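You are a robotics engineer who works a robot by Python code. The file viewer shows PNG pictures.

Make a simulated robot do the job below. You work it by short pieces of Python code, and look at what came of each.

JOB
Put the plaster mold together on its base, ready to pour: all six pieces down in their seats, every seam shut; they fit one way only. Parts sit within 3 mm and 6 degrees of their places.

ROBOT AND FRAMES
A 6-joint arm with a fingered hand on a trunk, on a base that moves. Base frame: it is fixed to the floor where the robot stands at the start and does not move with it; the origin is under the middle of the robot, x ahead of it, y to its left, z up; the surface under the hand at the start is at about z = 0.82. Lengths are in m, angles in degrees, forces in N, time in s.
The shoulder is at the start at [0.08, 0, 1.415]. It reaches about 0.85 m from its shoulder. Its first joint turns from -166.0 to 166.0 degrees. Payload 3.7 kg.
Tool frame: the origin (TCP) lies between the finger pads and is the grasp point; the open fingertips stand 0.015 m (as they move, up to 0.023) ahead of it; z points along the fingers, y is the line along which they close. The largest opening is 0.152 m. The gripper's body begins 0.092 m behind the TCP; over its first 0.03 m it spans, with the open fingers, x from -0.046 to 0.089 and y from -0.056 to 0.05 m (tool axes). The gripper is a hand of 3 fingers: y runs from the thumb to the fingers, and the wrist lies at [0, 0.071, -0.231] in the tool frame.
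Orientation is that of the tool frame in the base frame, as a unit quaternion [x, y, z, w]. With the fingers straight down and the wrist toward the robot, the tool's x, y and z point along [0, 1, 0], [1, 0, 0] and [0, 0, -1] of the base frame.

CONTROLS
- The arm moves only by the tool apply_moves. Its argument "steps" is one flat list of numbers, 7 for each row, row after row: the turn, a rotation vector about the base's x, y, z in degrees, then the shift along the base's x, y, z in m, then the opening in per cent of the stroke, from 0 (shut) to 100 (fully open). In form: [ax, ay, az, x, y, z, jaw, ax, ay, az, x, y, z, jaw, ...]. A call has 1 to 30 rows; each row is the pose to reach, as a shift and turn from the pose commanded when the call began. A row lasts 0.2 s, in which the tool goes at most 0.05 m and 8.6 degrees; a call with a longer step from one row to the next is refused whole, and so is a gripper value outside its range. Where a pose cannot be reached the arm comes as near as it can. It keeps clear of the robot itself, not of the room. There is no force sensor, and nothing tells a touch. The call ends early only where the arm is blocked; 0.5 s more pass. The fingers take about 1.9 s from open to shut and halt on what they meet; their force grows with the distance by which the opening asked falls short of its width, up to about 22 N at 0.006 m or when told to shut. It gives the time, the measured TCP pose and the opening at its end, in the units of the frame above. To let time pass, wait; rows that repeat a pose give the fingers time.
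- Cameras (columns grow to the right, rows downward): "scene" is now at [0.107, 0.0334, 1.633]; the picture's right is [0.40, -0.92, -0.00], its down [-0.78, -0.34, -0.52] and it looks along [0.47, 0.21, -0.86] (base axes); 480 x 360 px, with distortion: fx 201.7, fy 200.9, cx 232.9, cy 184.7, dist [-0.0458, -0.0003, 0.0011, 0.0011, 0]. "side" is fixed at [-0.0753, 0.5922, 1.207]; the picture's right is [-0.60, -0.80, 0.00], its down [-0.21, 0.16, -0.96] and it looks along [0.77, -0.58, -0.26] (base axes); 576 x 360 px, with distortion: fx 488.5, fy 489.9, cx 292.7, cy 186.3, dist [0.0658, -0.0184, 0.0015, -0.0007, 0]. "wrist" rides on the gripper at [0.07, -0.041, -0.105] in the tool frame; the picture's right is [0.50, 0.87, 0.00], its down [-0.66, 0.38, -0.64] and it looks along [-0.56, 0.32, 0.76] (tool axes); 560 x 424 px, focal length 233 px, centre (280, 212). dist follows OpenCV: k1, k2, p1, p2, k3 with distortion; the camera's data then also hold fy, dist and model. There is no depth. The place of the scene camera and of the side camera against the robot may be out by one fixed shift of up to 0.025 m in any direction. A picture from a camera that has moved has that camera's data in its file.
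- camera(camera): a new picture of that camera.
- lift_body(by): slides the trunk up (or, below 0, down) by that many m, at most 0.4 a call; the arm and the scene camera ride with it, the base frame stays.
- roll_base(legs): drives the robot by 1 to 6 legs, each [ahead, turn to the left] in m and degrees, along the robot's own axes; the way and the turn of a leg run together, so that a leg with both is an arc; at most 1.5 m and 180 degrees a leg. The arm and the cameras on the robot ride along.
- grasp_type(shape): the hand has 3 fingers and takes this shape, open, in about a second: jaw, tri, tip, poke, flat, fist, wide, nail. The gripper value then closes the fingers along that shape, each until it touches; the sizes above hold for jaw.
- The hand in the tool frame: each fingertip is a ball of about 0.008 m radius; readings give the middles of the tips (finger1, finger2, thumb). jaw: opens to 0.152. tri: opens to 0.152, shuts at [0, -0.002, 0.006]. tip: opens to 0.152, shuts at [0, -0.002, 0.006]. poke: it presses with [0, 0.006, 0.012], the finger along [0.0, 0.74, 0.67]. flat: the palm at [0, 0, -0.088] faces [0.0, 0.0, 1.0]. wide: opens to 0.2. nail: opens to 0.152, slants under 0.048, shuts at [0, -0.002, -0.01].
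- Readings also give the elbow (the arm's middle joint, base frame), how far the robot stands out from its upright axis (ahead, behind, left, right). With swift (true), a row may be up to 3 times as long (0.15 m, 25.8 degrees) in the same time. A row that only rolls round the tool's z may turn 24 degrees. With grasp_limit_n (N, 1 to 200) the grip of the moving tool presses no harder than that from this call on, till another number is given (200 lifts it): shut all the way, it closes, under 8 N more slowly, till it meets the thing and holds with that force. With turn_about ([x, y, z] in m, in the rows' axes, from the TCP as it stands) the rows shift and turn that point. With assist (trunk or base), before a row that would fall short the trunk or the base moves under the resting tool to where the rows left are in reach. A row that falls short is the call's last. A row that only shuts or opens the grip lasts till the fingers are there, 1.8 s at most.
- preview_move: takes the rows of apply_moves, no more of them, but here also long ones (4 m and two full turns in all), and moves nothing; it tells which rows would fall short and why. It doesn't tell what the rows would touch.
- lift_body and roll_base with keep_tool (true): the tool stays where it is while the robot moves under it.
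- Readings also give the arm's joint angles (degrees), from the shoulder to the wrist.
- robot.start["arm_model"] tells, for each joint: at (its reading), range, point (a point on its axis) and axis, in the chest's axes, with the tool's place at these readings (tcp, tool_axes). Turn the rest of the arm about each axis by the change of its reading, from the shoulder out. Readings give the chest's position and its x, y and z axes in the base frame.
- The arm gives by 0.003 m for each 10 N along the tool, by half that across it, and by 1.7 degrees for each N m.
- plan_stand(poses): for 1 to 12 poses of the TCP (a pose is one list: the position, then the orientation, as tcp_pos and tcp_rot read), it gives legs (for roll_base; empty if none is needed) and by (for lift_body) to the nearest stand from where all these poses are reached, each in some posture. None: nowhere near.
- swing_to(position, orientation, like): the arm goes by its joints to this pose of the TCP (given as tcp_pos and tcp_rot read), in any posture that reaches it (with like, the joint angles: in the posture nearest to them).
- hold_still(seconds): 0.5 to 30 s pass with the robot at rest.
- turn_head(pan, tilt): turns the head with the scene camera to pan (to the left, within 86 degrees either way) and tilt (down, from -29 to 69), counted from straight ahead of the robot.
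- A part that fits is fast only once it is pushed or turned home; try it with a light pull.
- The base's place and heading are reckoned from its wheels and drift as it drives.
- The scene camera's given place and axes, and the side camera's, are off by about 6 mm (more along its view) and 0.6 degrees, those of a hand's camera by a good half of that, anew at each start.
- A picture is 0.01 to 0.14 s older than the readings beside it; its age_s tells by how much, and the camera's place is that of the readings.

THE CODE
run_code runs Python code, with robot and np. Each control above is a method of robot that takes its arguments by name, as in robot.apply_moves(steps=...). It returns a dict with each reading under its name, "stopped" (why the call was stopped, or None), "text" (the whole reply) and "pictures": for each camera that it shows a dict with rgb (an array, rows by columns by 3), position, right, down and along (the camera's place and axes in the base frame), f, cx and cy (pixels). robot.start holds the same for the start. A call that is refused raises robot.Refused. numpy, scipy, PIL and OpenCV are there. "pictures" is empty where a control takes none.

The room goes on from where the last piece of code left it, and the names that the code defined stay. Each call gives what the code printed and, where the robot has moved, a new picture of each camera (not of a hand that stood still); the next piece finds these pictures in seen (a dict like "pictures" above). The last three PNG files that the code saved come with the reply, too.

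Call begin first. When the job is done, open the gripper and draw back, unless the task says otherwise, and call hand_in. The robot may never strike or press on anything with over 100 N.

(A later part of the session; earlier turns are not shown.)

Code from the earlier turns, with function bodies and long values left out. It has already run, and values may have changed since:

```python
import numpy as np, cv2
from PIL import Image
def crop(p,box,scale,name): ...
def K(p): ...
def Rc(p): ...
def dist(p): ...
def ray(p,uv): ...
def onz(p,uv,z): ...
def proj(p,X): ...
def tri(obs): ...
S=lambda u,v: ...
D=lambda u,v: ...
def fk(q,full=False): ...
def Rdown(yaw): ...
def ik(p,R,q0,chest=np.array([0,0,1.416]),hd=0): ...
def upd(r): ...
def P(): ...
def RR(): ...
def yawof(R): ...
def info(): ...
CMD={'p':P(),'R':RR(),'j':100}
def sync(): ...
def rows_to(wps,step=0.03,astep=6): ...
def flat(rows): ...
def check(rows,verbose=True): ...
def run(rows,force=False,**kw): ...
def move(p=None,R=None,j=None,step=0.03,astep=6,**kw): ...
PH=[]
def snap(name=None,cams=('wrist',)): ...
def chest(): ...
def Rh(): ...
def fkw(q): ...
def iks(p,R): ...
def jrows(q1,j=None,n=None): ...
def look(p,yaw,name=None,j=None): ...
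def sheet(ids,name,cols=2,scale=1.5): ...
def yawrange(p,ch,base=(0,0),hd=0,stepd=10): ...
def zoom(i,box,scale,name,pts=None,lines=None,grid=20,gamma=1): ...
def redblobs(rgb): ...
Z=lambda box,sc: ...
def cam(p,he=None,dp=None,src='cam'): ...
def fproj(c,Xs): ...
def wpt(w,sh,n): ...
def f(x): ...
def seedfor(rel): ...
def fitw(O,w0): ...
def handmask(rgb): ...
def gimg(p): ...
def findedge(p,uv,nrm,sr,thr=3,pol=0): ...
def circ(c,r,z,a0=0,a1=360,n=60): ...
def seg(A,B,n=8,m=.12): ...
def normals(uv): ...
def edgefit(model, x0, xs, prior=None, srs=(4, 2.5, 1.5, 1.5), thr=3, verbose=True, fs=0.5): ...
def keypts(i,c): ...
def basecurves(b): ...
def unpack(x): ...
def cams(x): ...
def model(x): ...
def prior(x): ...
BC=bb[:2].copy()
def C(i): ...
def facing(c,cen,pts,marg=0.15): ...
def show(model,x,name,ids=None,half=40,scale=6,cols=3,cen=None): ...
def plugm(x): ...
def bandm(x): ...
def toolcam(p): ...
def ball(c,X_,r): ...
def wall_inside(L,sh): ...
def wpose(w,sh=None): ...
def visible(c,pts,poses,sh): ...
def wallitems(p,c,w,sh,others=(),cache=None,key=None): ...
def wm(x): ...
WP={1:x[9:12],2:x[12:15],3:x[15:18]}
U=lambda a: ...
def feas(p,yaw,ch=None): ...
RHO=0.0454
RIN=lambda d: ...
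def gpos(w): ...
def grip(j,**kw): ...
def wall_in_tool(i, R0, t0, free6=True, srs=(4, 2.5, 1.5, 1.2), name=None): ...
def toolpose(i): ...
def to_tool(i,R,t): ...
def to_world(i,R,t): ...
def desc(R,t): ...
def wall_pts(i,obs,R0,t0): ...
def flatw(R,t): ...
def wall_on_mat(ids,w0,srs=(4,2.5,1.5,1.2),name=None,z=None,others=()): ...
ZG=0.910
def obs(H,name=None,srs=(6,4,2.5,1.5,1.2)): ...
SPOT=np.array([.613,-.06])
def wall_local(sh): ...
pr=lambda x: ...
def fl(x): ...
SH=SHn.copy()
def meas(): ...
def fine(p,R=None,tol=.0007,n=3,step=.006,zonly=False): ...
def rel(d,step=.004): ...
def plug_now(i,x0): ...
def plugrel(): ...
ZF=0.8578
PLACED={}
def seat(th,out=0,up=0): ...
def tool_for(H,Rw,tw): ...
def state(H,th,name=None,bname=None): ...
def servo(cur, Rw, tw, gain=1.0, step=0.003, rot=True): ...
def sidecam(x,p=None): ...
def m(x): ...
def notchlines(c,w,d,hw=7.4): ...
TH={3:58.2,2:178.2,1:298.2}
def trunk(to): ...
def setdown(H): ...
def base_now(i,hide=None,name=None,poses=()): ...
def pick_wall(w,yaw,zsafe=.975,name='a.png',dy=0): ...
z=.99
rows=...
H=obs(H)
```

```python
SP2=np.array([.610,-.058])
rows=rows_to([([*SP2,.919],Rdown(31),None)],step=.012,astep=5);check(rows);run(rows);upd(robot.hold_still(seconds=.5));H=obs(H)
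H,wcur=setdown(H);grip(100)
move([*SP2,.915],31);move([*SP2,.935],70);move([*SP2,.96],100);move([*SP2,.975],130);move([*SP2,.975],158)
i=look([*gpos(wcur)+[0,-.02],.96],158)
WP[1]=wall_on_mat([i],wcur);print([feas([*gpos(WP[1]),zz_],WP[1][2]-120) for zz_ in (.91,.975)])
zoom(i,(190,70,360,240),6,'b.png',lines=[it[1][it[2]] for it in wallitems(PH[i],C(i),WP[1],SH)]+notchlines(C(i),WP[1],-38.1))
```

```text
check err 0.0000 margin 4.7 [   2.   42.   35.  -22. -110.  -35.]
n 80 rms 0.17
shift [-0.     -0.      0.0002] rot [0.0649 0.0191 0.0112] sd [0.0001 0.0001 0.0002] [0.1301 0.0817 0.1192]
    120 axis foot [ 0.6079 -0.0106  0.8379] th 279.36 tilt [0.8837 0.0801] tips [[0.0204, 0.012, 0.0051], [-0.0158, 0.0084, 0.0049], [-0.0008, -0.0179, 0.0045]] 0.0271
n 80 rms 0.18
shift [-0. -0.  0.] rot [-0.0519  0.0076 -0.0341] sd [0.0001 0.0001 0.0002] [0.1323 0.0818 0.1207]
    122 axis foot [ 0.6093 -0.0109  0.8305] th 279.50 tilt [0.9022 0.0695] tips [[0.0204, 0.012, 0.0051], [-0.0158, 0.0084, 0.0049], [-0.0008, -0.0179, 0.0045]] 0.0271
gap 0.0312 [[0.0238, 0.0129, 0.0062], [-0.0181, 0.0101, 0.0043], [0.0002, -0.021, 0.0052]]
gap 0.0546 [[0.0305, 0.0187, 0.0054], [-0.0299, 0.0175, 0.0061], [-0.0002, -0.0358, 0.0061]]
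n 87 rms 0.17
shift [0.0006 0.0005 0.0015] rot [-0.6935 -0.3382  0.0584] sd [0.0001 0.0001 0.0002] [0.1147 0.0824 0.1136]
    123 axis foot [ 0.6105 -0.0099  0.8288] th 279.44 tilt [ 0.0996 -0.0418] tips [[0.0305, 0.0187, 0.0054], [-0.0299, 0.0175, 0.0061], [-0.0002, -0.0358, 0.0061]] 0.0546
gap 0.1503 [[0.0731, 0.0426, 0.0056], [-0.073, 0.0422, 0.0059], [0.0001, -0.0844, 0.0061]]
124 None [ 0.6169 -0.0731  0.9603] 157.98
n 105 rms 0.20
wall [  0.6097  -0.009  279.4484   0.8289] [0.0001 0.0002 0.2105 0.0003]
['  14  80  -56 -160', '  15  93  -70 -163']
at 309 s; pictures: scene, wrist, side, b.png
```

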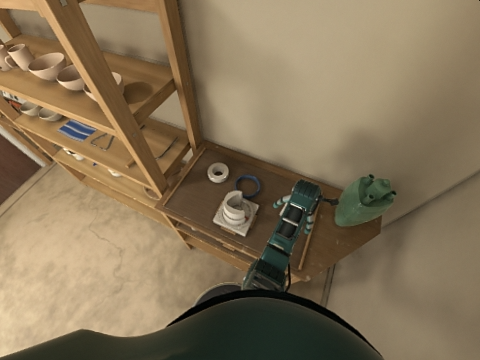

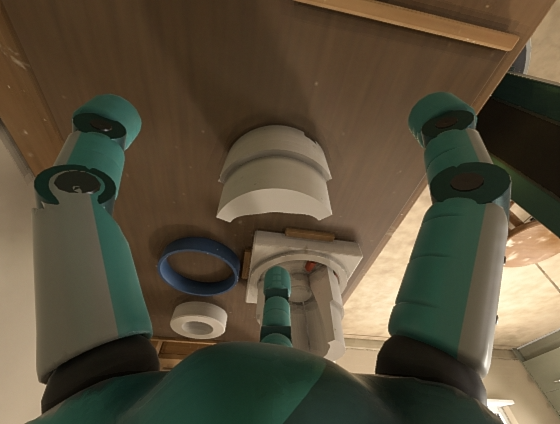

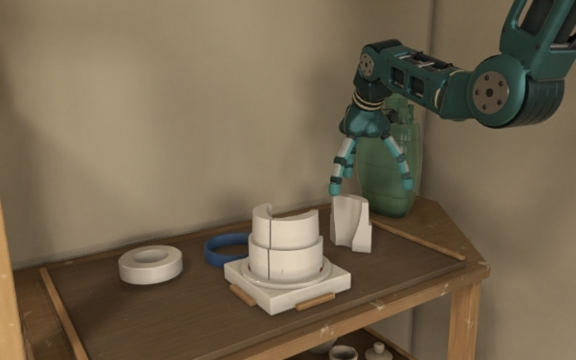

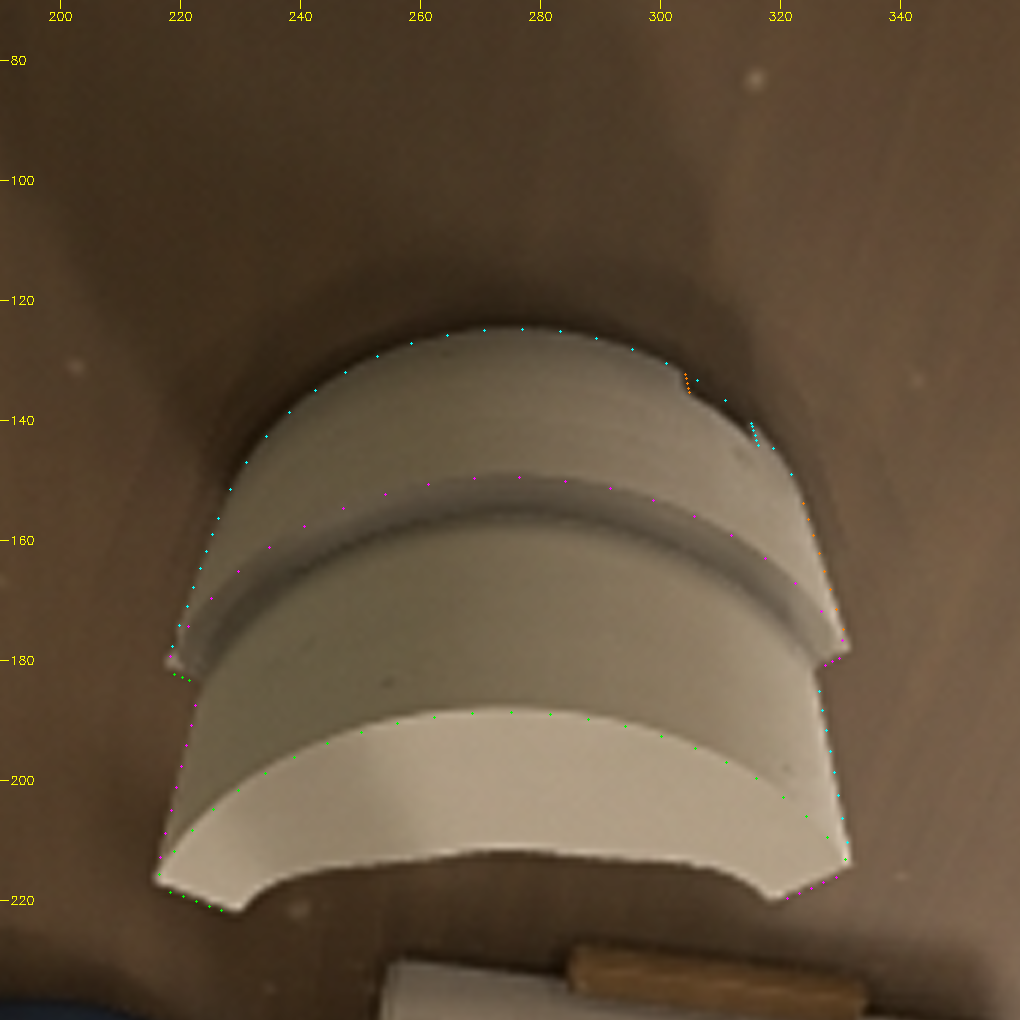

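```python
move([*gpos(WP[1]),.975]);H=pick_wall(WP[1],WP[1][2]-120,.975,name=None)
rel([0,0,-.001]);grip(25);grip(15);H=obs(H)
rel([0,0,.005],step=.002);rel([0,0,.015],step=.004);H=obs(H)
th=TH[1]
p1,R1=tool_for(H,*seat(th,.022,.030));p0,_=tool_for(H,*seat(th,.06,.030));print(p1,yawof(R1))
rows=rows_to([(np.r_[CMD['p'][:2],p1[2]],None,None),(p0,Rdown(172),None),(p1,R1,None)],step=.015,astep=3);check(rows);run(rows);upd(robot.hold_still(seconds=1))
H,cur=state(H,th,'a.png','b.png')
```

```text
n 66 rms 0.20
wall [  0.6104  -0.0104 279.3909   0.8287] [0.0001 0.0002 0.2278 0.0003]
t 313.8 tcp [ 0.6168 -0.0539  0.9101] yaw 159.48 z [-0.0028  0.0005 -1.    ] gap 0.0527 q [4.4, 14.4, 0.0, 80.7, -12.4, -56.9, -160.5] chest [0.09, -0.0003, 1.4749]
n 88 rms 0.18
shift [-0.0011  0.0013  0.0006] rot [-0.148  -0.2107 -0.06  ] sd [0.0001 0.0002 0.0002] [0.1519 0.1331 0.2667]
axis foot [ 0.6094 -0.0086  0.8293] th 279.45 tilt [ 0.0644 -0.2493]
grip point in tool [ 0.     -0.0002  0.0017]
gap 0.0368 [[0.0234, 0.0141, 0.0061], [-0.0237, 0.0145, 0.0061], [-0.0005, -0.0265, 0.0067]]
gap 0.0291 [[0.0166, 0.0109, 0.005], [-0.019, 0.011, 0.0059], [-0.0005, -0.0197, 0.005]]
n 78 rms 0.15
shift [-0.0012  0.001  -0.0011] rot [0.3417 0.5446 0.1454] sd [0.0002 0.0002 0.0002] [0.1259 0.1284 0.2676]
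    127 axis foot [ 0.6092 -0.0096  0.83  ] th 279.29 tilt [0.0843 0.4476] tips [[0.0166, 0.0109, 0.005], [-0.019, 0.011, 0.0059], [-0.0005, -0.0197, 0.005]] 0.0291
n 78 rms 0.17
shift [-0.0003  0.0002 -0.    ] rot [ 0.5494  0.3317 -0.1591] sd [0.0002 0.0002 0.0002] [0.1157 0.1238 0.249 ]
    128 axis foot [ 0.6102 -0.0085  0.8484] th 279.41 tilt [-0.4781  0.9216] tips [[0.0161, 0.0109, 0.0035], [-0.019, 0.011, 0.0059], [-0.0006, -0.0188, 0.0044]] 0.0285
[0.5884 0.0984 0.9684] 178.14387381581534
check err 0.0000 margin 8.5 [ -16.   12.   97.  -11.  -71. -162.]
129 foot out/side/up mm [19.9 -0.4 31.1] rot(roll,lean out,turn) [-0.19  0.32 -0.18] | bs [-0.3 -0.3  0.7] cmd-meas [ 0.9 -1.3 -1.3] ['n 74 rms 0.23', 'n 63 rms 0.27'] gap 0.0285
at 325 s; pictures: scene, wrist, side, a.png, b.png
```

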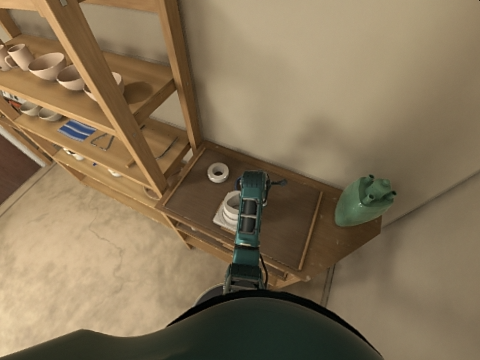

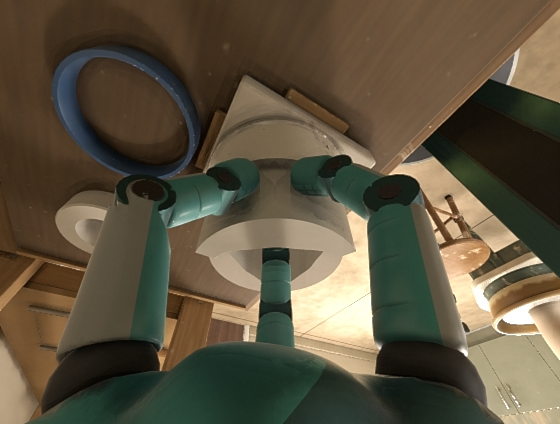

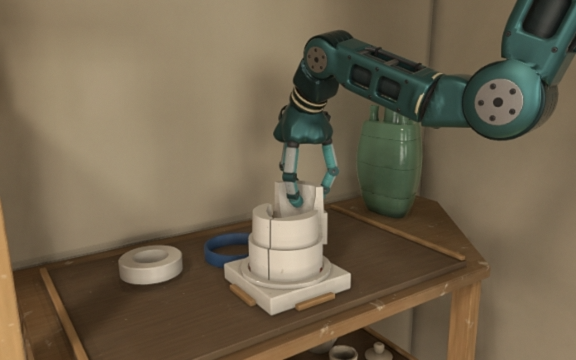

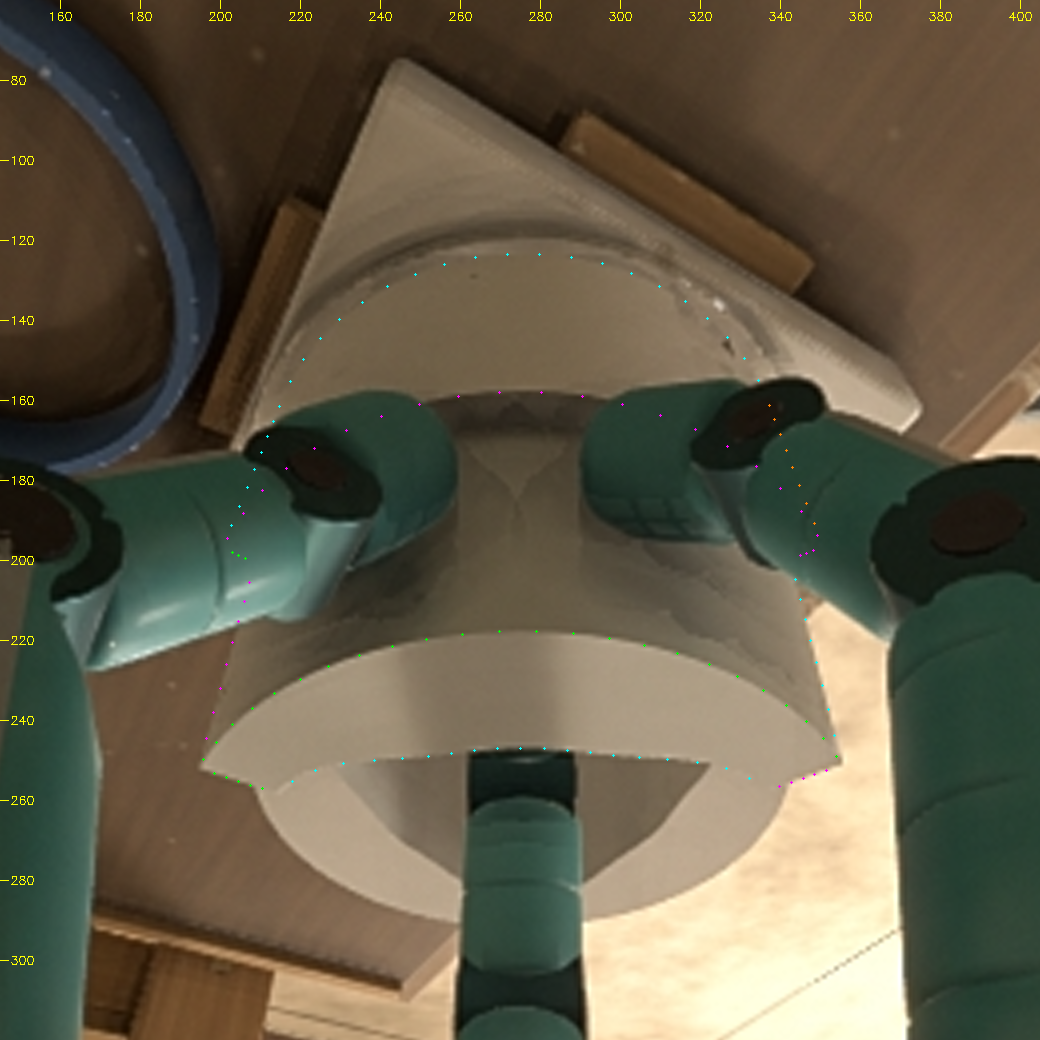

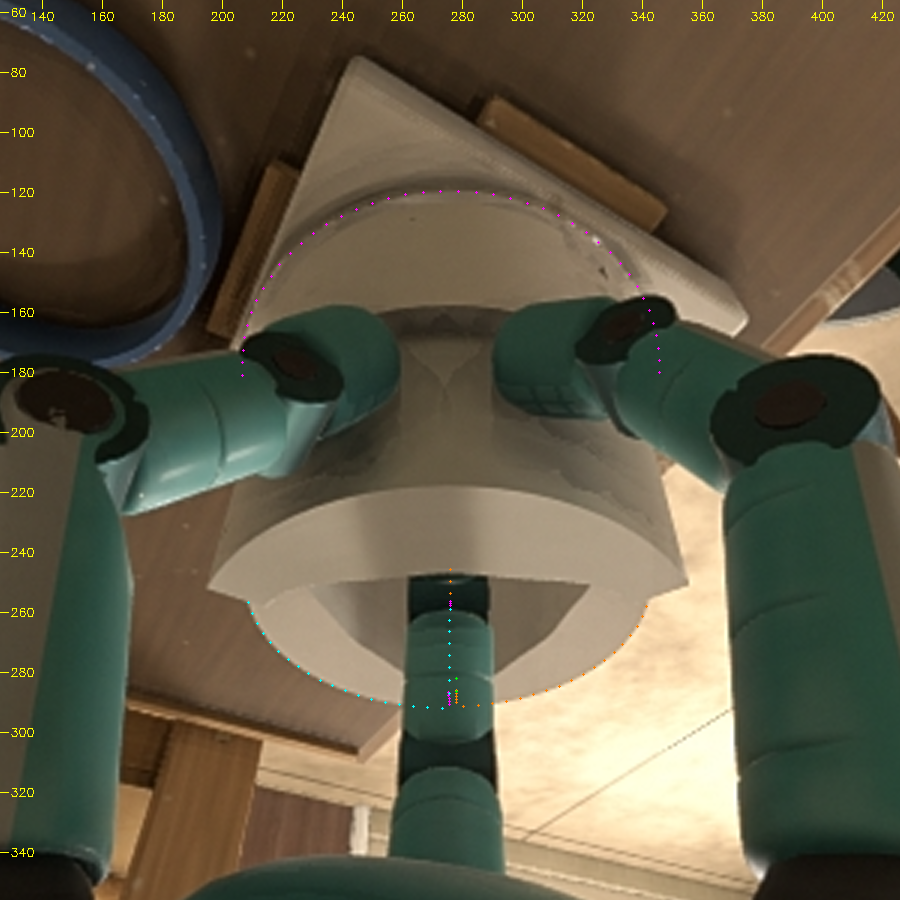

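```python
servo(cur,*seat(th,.007,.014),step=.005);H,cur=state(H,th)
servo(cur,*seat(th,.0025,.011),gain=.85);H,cur=state(H,th)
servo(cur,*seat(th,.0008,.009),gain=.7);H,cur=state(H,th,'a.png','b.png')
```

```text
130 foot out/side/up mm [ 7.  -0.6 14.1] rot(roll,lean out,turn) [-0.4   0.22 -0.49] | bs [-0.5 -0.3  1. ] cmd-meas [ 0.7 -1.2 -1.4] ['n 76 rms 0.23', 'n 77 rms 0.26'] gap 0.0283
131 foot out/side/up mm [3.6 1.1 9.9] rot(roll,lean out,turn) [ 0.86 -0.49  0.1 ] | bs [-0.2 -0.8  0.3] cmd-meas [ 0.9 -1.4 -0.2] ['n 81 rms 0.27', 'n 110 rms 0.28'] gap 0.029
132 foot out/side/up mm [2.  0.  9.1] rot(roll,lean out,turn) [-0.23  0.03  0.12] | bs [ 0.1 -0.2  0.4] cmd-meas [ 0.4 -1.1 -0.2] ['n 76 rms 0.22', 'n 112 rms 0.26'] gap 0.0287
at 330 s; pictures: scene, wrist, side, a.png, b.png
```

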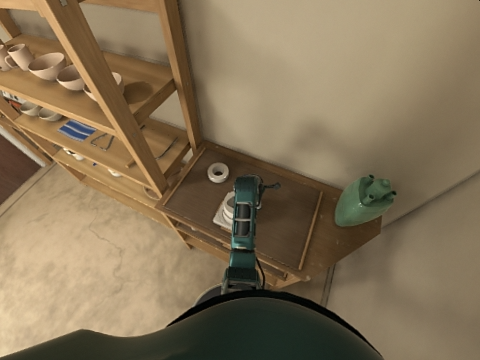

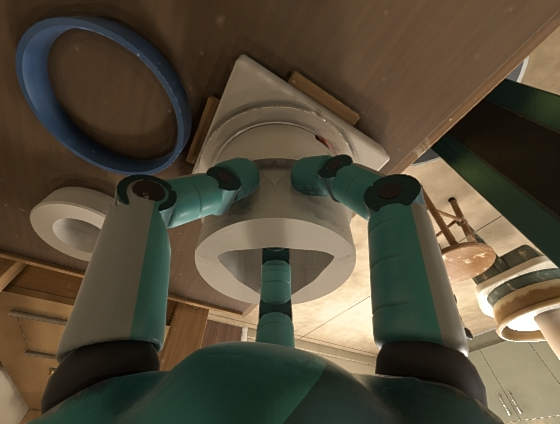

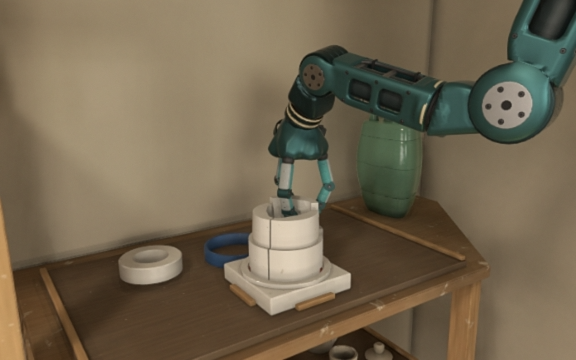

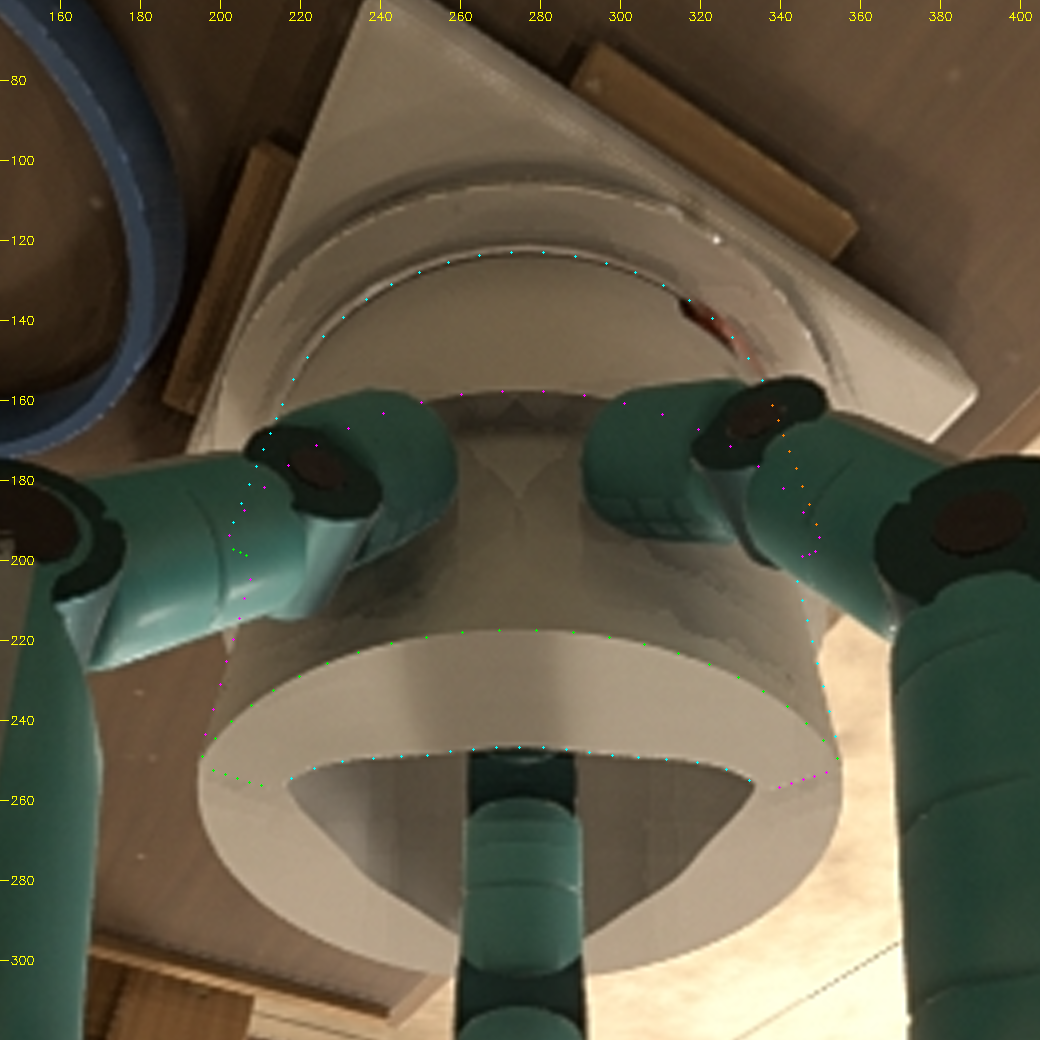

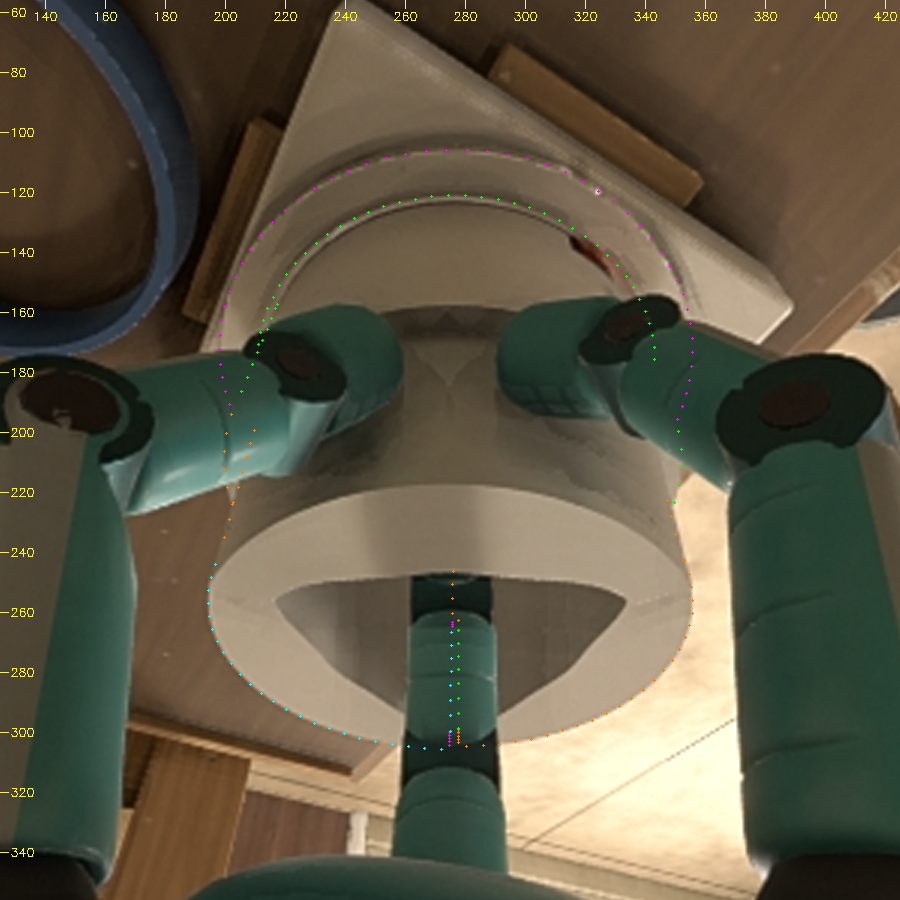

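```python
servo(cur,*seat(th,.0003,.007),gain=1,step=.002);H,cur=state(H,th)
servo(cur,*seat(th,.0002,.003),gain=.6,step=.002);H,cur=state(H,th)
servo(cur,*seat(th,.0002,-.001),gain=.5,step=.002);H,cur=state(H,th)
rel([0,0,-.001]);H,cur=state(H,th,'a.png')
```

```text
133 foot out/side/up mm [ 1.4 -0.8  7.4] rot(roll,lean out,turn) [ 0.42 -0.29 -1.16] | bs [-0.1 -0.   0.3] cmd-meas [ 0.8 -0.4 -0.6] ['n 79 rms 0.26', 'n 108 rms 0.30'] gap 0.0286
134 foot out/side/up mm [0.2 0.3 3.1] rot(roll,lean out,turn) [-0.37 -0.02  0.72] | bs [-0.3 -0.7  0.2] cmd-meas [ 0.1 -1.3 -0.5] ['n 79 rms 0.30', 'n 116 rms 0.33'] gap 0.0286
135 foot out/side/up mm [ 0.2  0.2 -0.7] rot(roll,lean out,turn) [-0.2  -0.14  0.75] | bs [-0.3 -1.   0.4] cmd-meas [ 0.2 -1.4 -1. ] ['n 80 rms 0.27', 'n 128 rms 0.26'] gap 0.0287
136 foot out/side/up mm [0.4 1.3 0.1] rot(roll,lean out,turn) [-0.09  0.16  1.69] | bs [-0.2 -1.   0.4] cmd-meas [ 0.2 -1.5 -1.6] ['n 80 rms 0.34', 'n 132 rms 0.29'] gap 0.0287
at 336 s; pictures: scene, wrist, side, a.png
```

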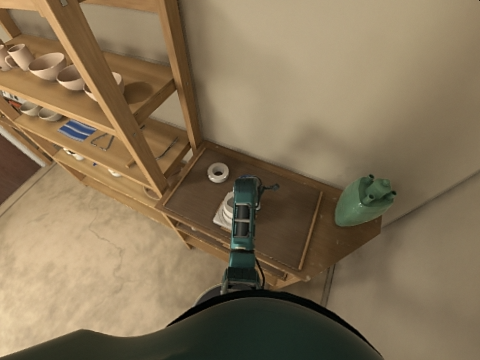

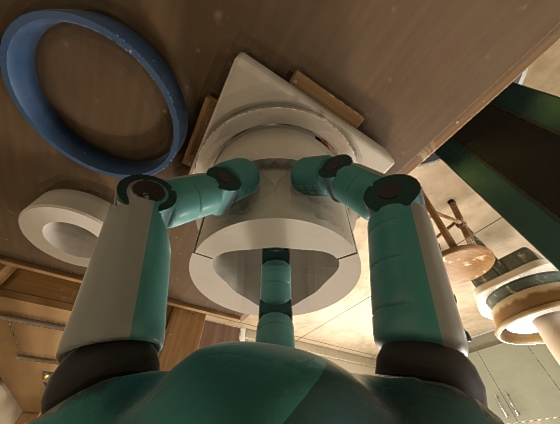

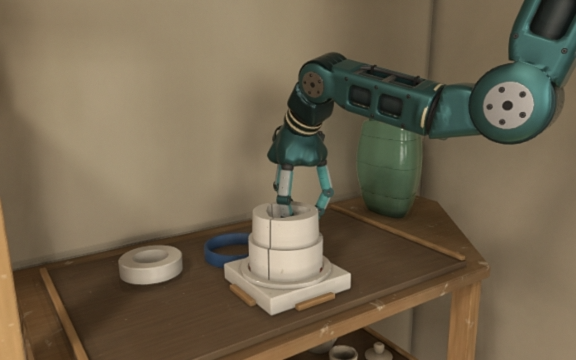

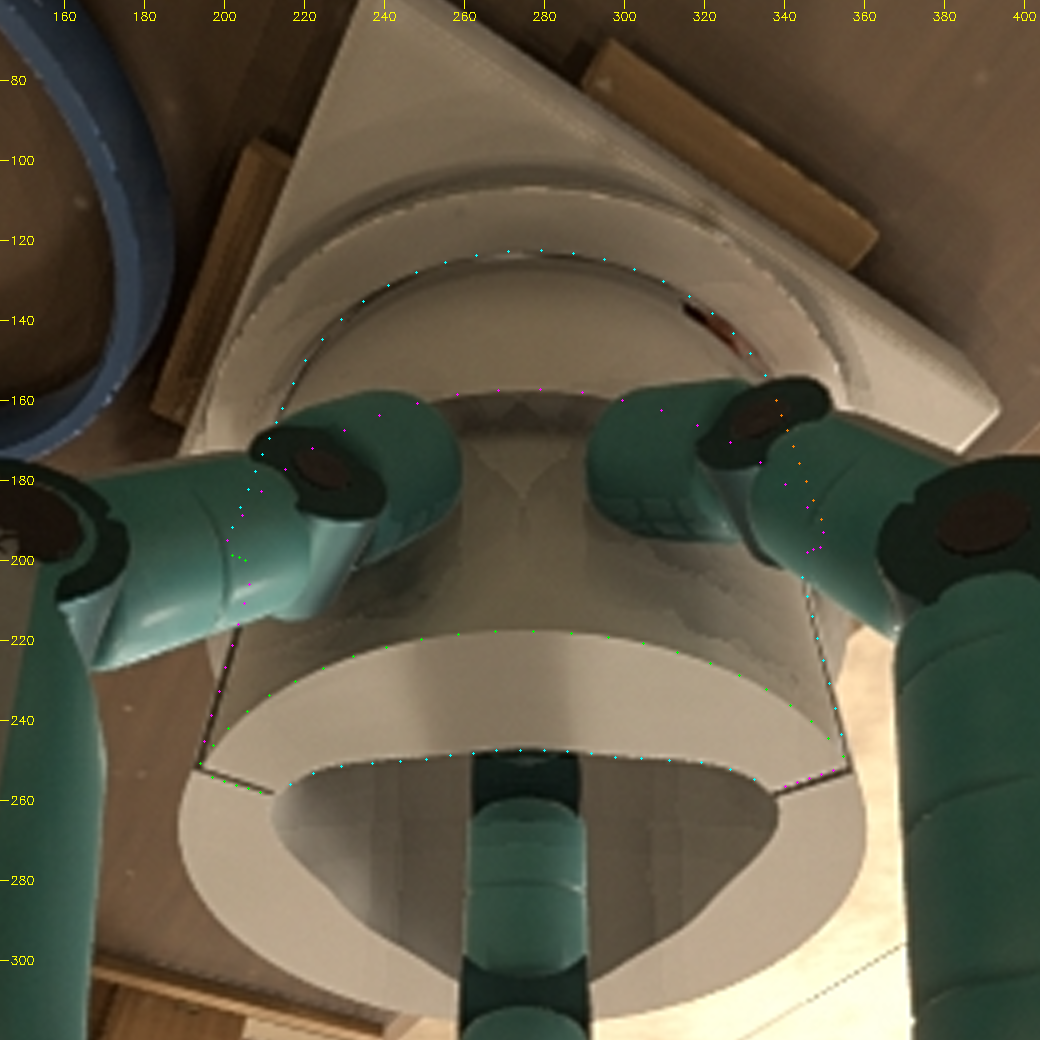

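```python
grip(21);grip(31)
move(CMD['p']+[0,0,.06],step=.012);grip(100)
V=[look([*BC,1.0],178),look([*BC,1.0],150),look([*BC,1.0],120)]
PLACED[1]=seat(TH[1])
ims=[zoom(i,(170,60,390,280),4,None) for i in V]
Image.fromarray(np.hstack(ims[:2])).save('a.png');Image.fromarray(ims[2]).save('b.png')
```

```text
gap 0.0311 [[0.0182, 0.0115, 0.0054], [-0.022, 0.0119, 0.0058], [-0.0005, -0.0209, 0.0044]]
gap 0.0476 [[0.0281, 0.0159, 0.0051], [-0.0279, 0.0158, 0.0061], [0.0, -0.032, 0.0056]]
gap 0.1494 [[0.0732, 0.0418, 0.0065], [-0.0729, 0.0426, 0.0062], [0.0, -0.085, 0.0061]]
137 None [0.5543 0.1608 0.9991] 177.89
138 None [0.5559 0.1591 0.9995] 149.84
139 None [0.555  0.16   1.0009] 120.02
at 348 s; pictures: scene, wrist, side, a.png, b.png
```

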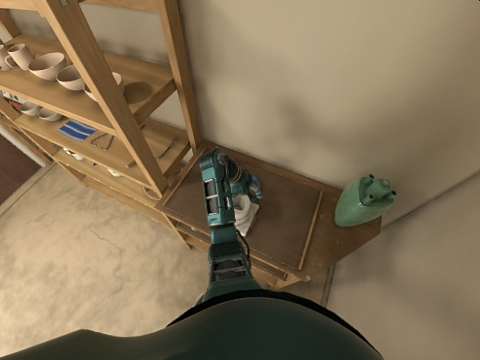

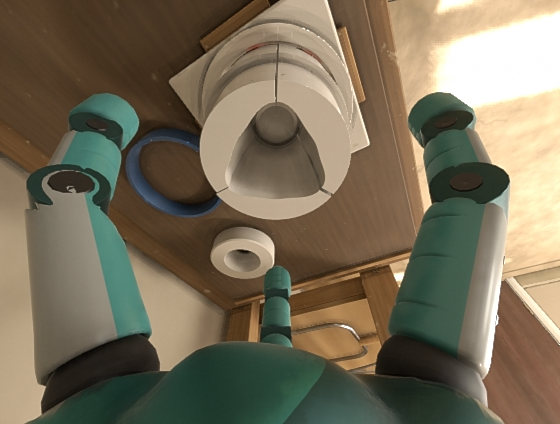

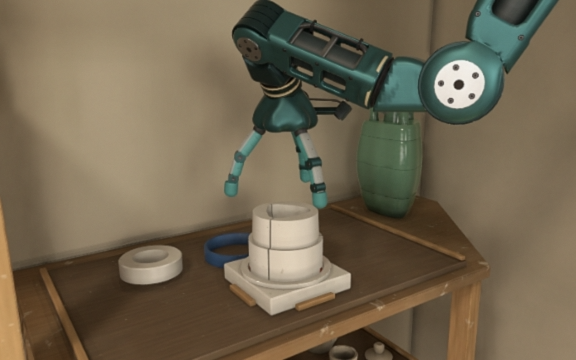

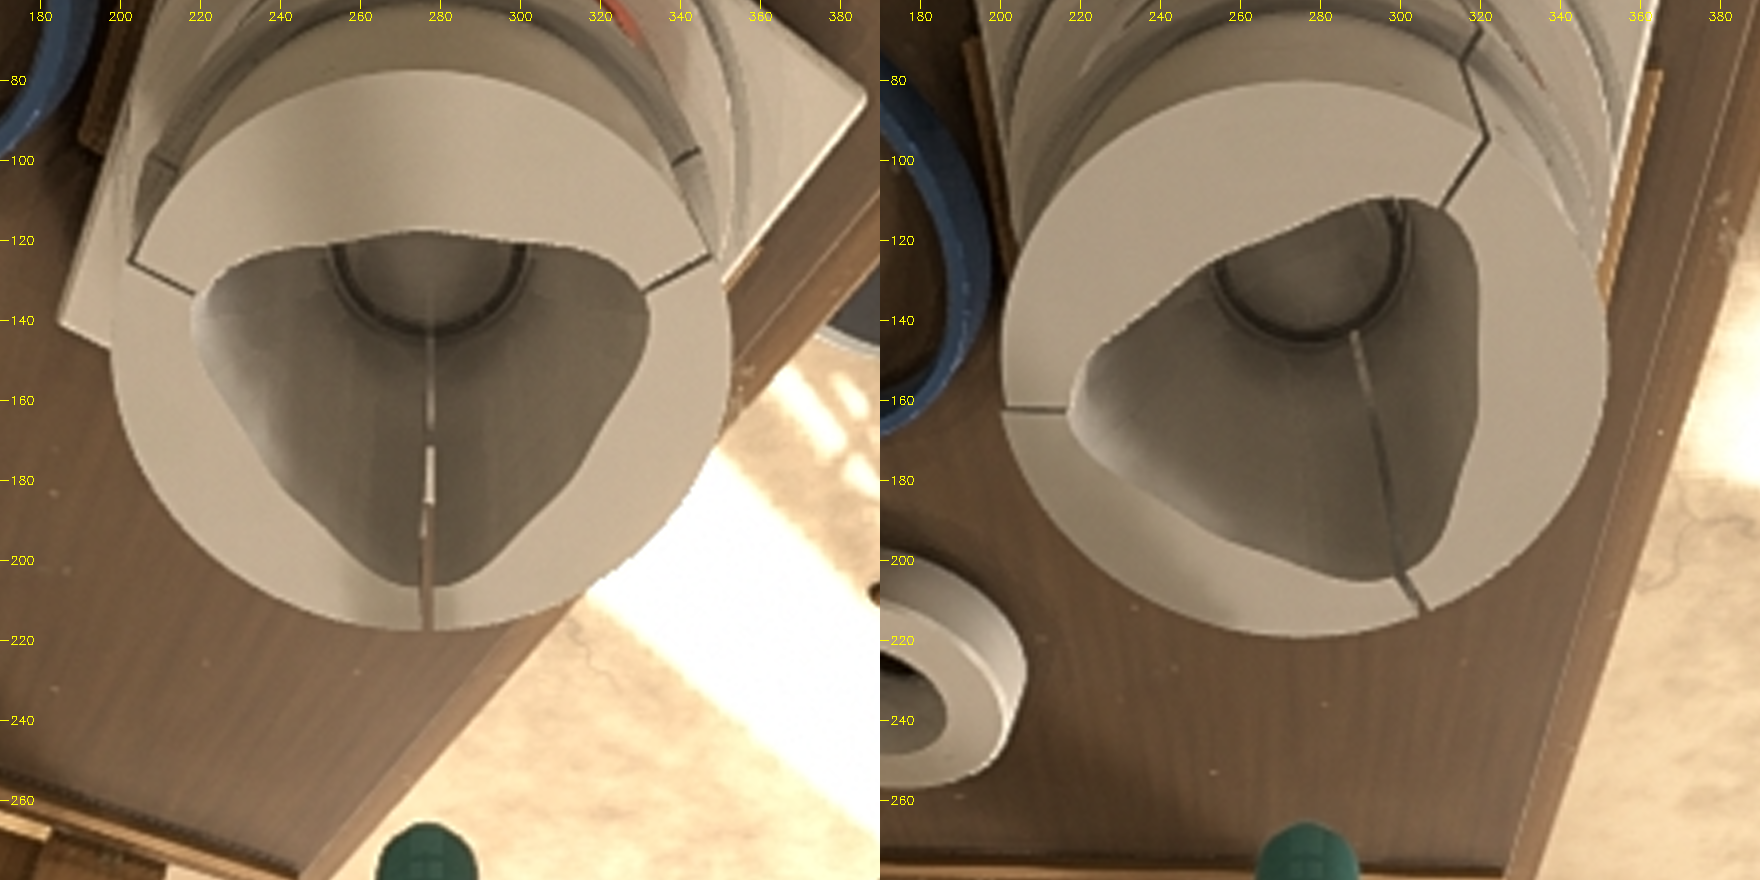

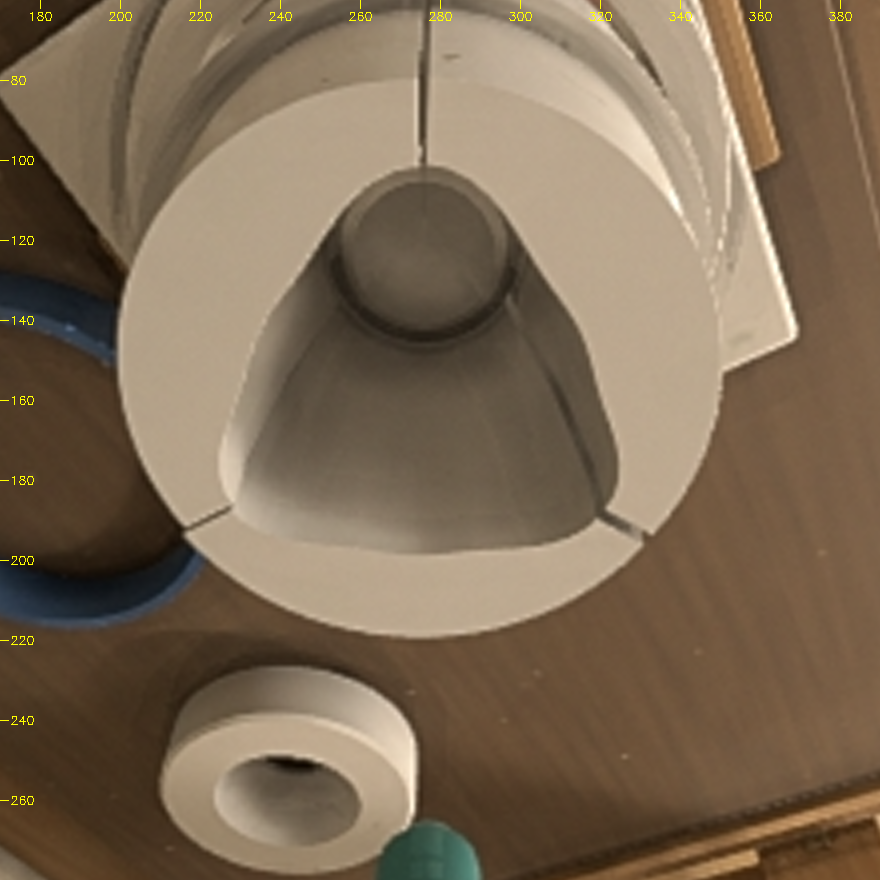

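```python
cen=BC+np.array([.0002,.0002])
move([*cen,.97],118.2);move([*cen,.925],step=.012);upd(robot.hold_still(seconds=.5));fine([*cen,.908],n=2)
grip(86);grip(80);i=snap()[0];grip(74);i2=snap()[0];info()
ims=[zoom(k,(100,40,460,424),2.4,None) for k in (i,i2)];Image.fromarray(np.hstack(ims)).save('a.png')
```

```text
fine err mm [ 0.5 -0.5 -0.2] cmd-meas [ 0.5 -1.5 -0.9]
gap 0.1305 [[0.0641, 0.0373, 0.0073], [-0.0642, 0.0367, 0.0061], [-0.0005, -0.0736, 0.0056]]
gap 0.1225 [[0.0601, 0.0352, 0.006], [-0.0601, 0.0344, 0.0069], [0.0001, -0.0688, 0.0062]]
gap 0.1141 [[0.0579, 0.0333, 0.0065], [-0.0578, 0.0334, 0.0052], [0.0001, -0.0663, 0.0051]]
t 358.4 tcp [0.5555 0.1583 0.909 ] yaw 118.13 z [ 0.0019  0.0005 -1.    ] gap 0.1141 q [-32.2, 20.6, 0.0, 70.6, -40.0, -93.4, -87.5] chest [0.0915, 0.0003, 1.474]
at 358 s; pictures: scene, wrist, side, a.png
```

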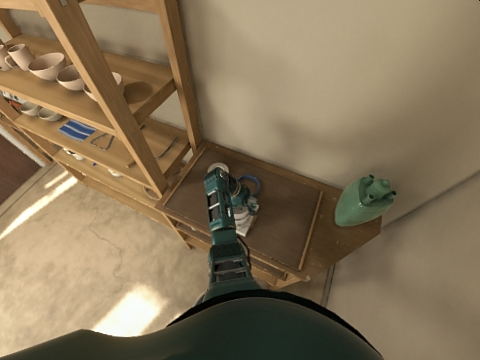

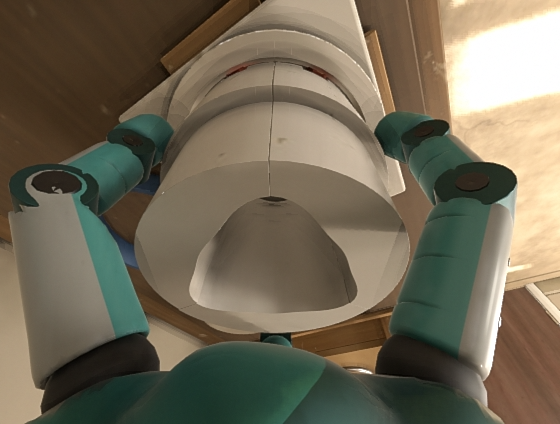

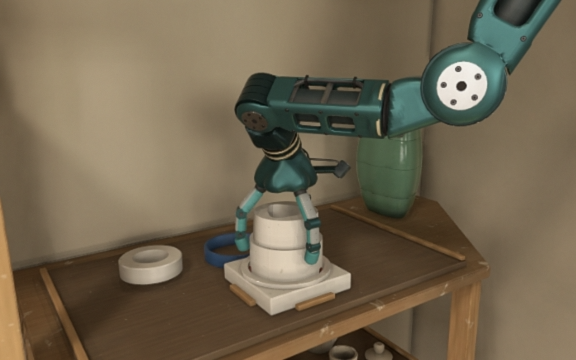

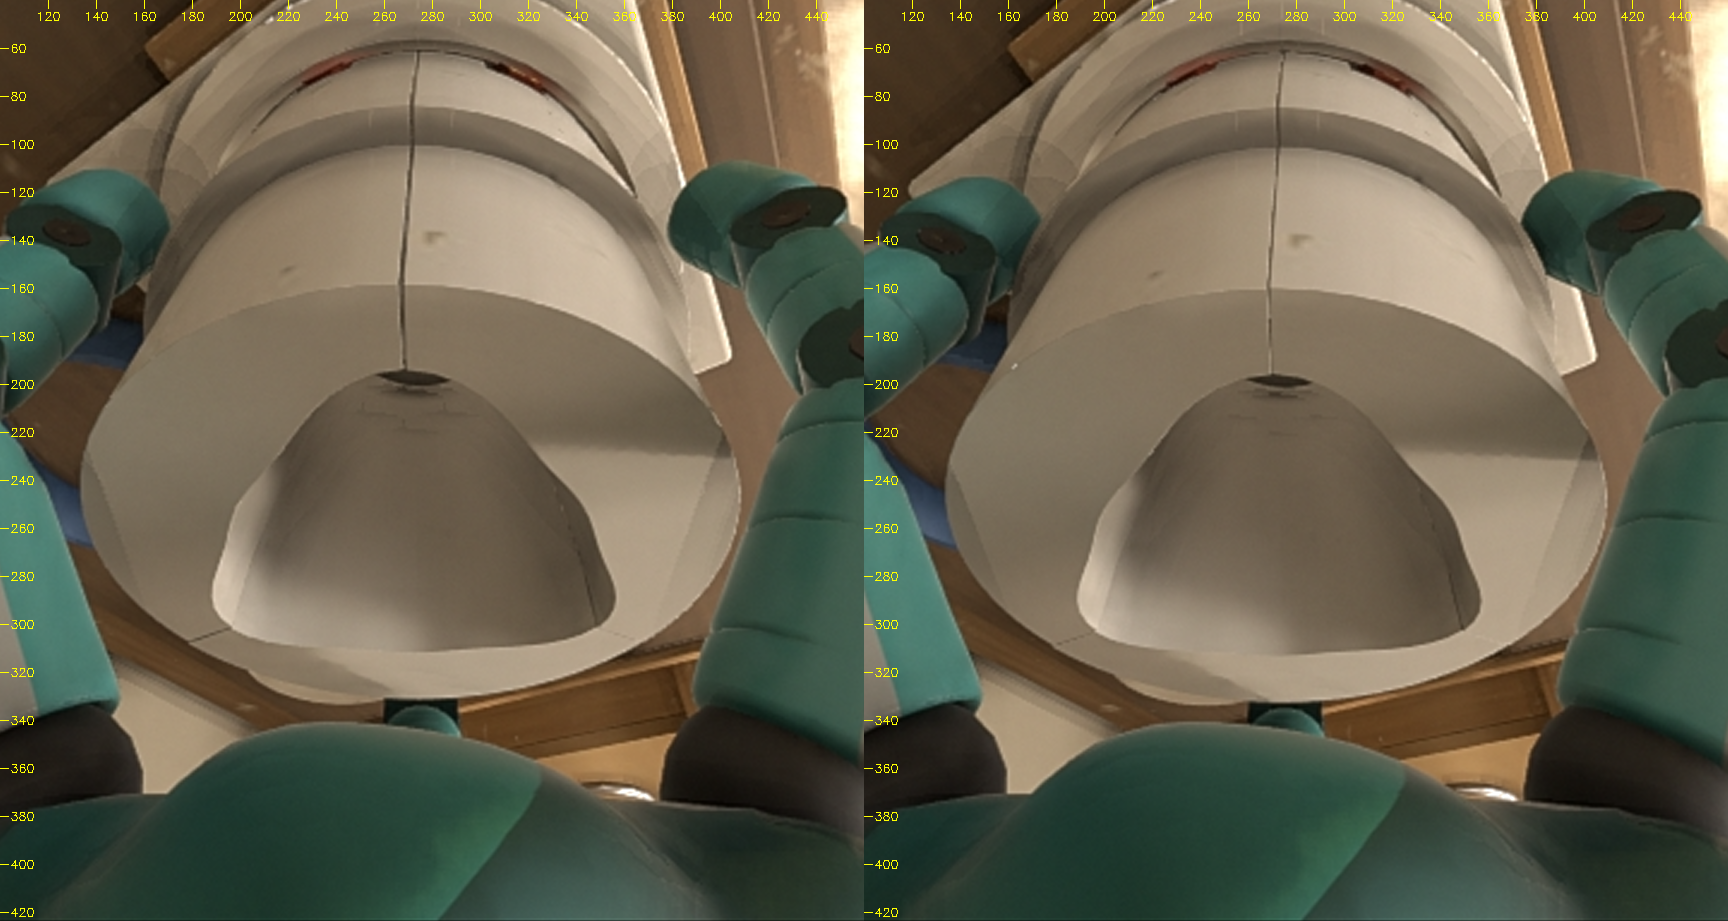

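```python
grip(83);grip(100);move([*cen,.99],step=.015)
V=[look([*BC,1.0],118),look([*BC,1.0],148),look([*BC,1.0],178)]
ims=[zoom(i,(170,30,390,250),4,None) for i in V]
Image.fromarray(np.hstack([ims[0],ims[2]])).save('a.png')
def topm(x):
    out=[]
    for i in V:
        c=C(i);b=circ(x[:2],x[4],x[5],n=60);out+=[(PH[i],fproj(c,circ(x[:2],x[2],x[3],n=60)),None)]
    return out
xt,sdv=edgefit(topm,[*BC,.052,ZF+.1008,.06,ZF+.056],[.001]*6,prior=lambda x:[(x[4]-.06)*1e3,(x[5]-.914)*1e3],srs=(2.5,1.5,1.2));print(xt,sdv,xt[:2]-BC)
```

```text
gap 0.1259 [[0.0616, 0.0367, 0.0059], [-0.0611, 0.036, 0.0072], [-0.0004, -0.0726, 0.006]]
gap 0.1519 [[0.0725, 0.0426, 0.0055], [-0.0729, 0.0423, 0.0063], [0.0002, -0.0842, 0.0058]]
145 None [0.5545 0.1598 1.0006] 118.13
146 None [0.5551 0.1591 0.999 ] 147.9
147 None [0.5549 0.1594 0.9992] 177.89
n 176 rms 0.29
[0.556  0.1588 0.0515 0.9588 0.06   0.914 ] [0.0001 0.0001 0.0001 0.0002 0.0006 0.0006] [ 0.0004 -0.0005]
at 368 s; pictures: scene, wrist, side, a.png
```

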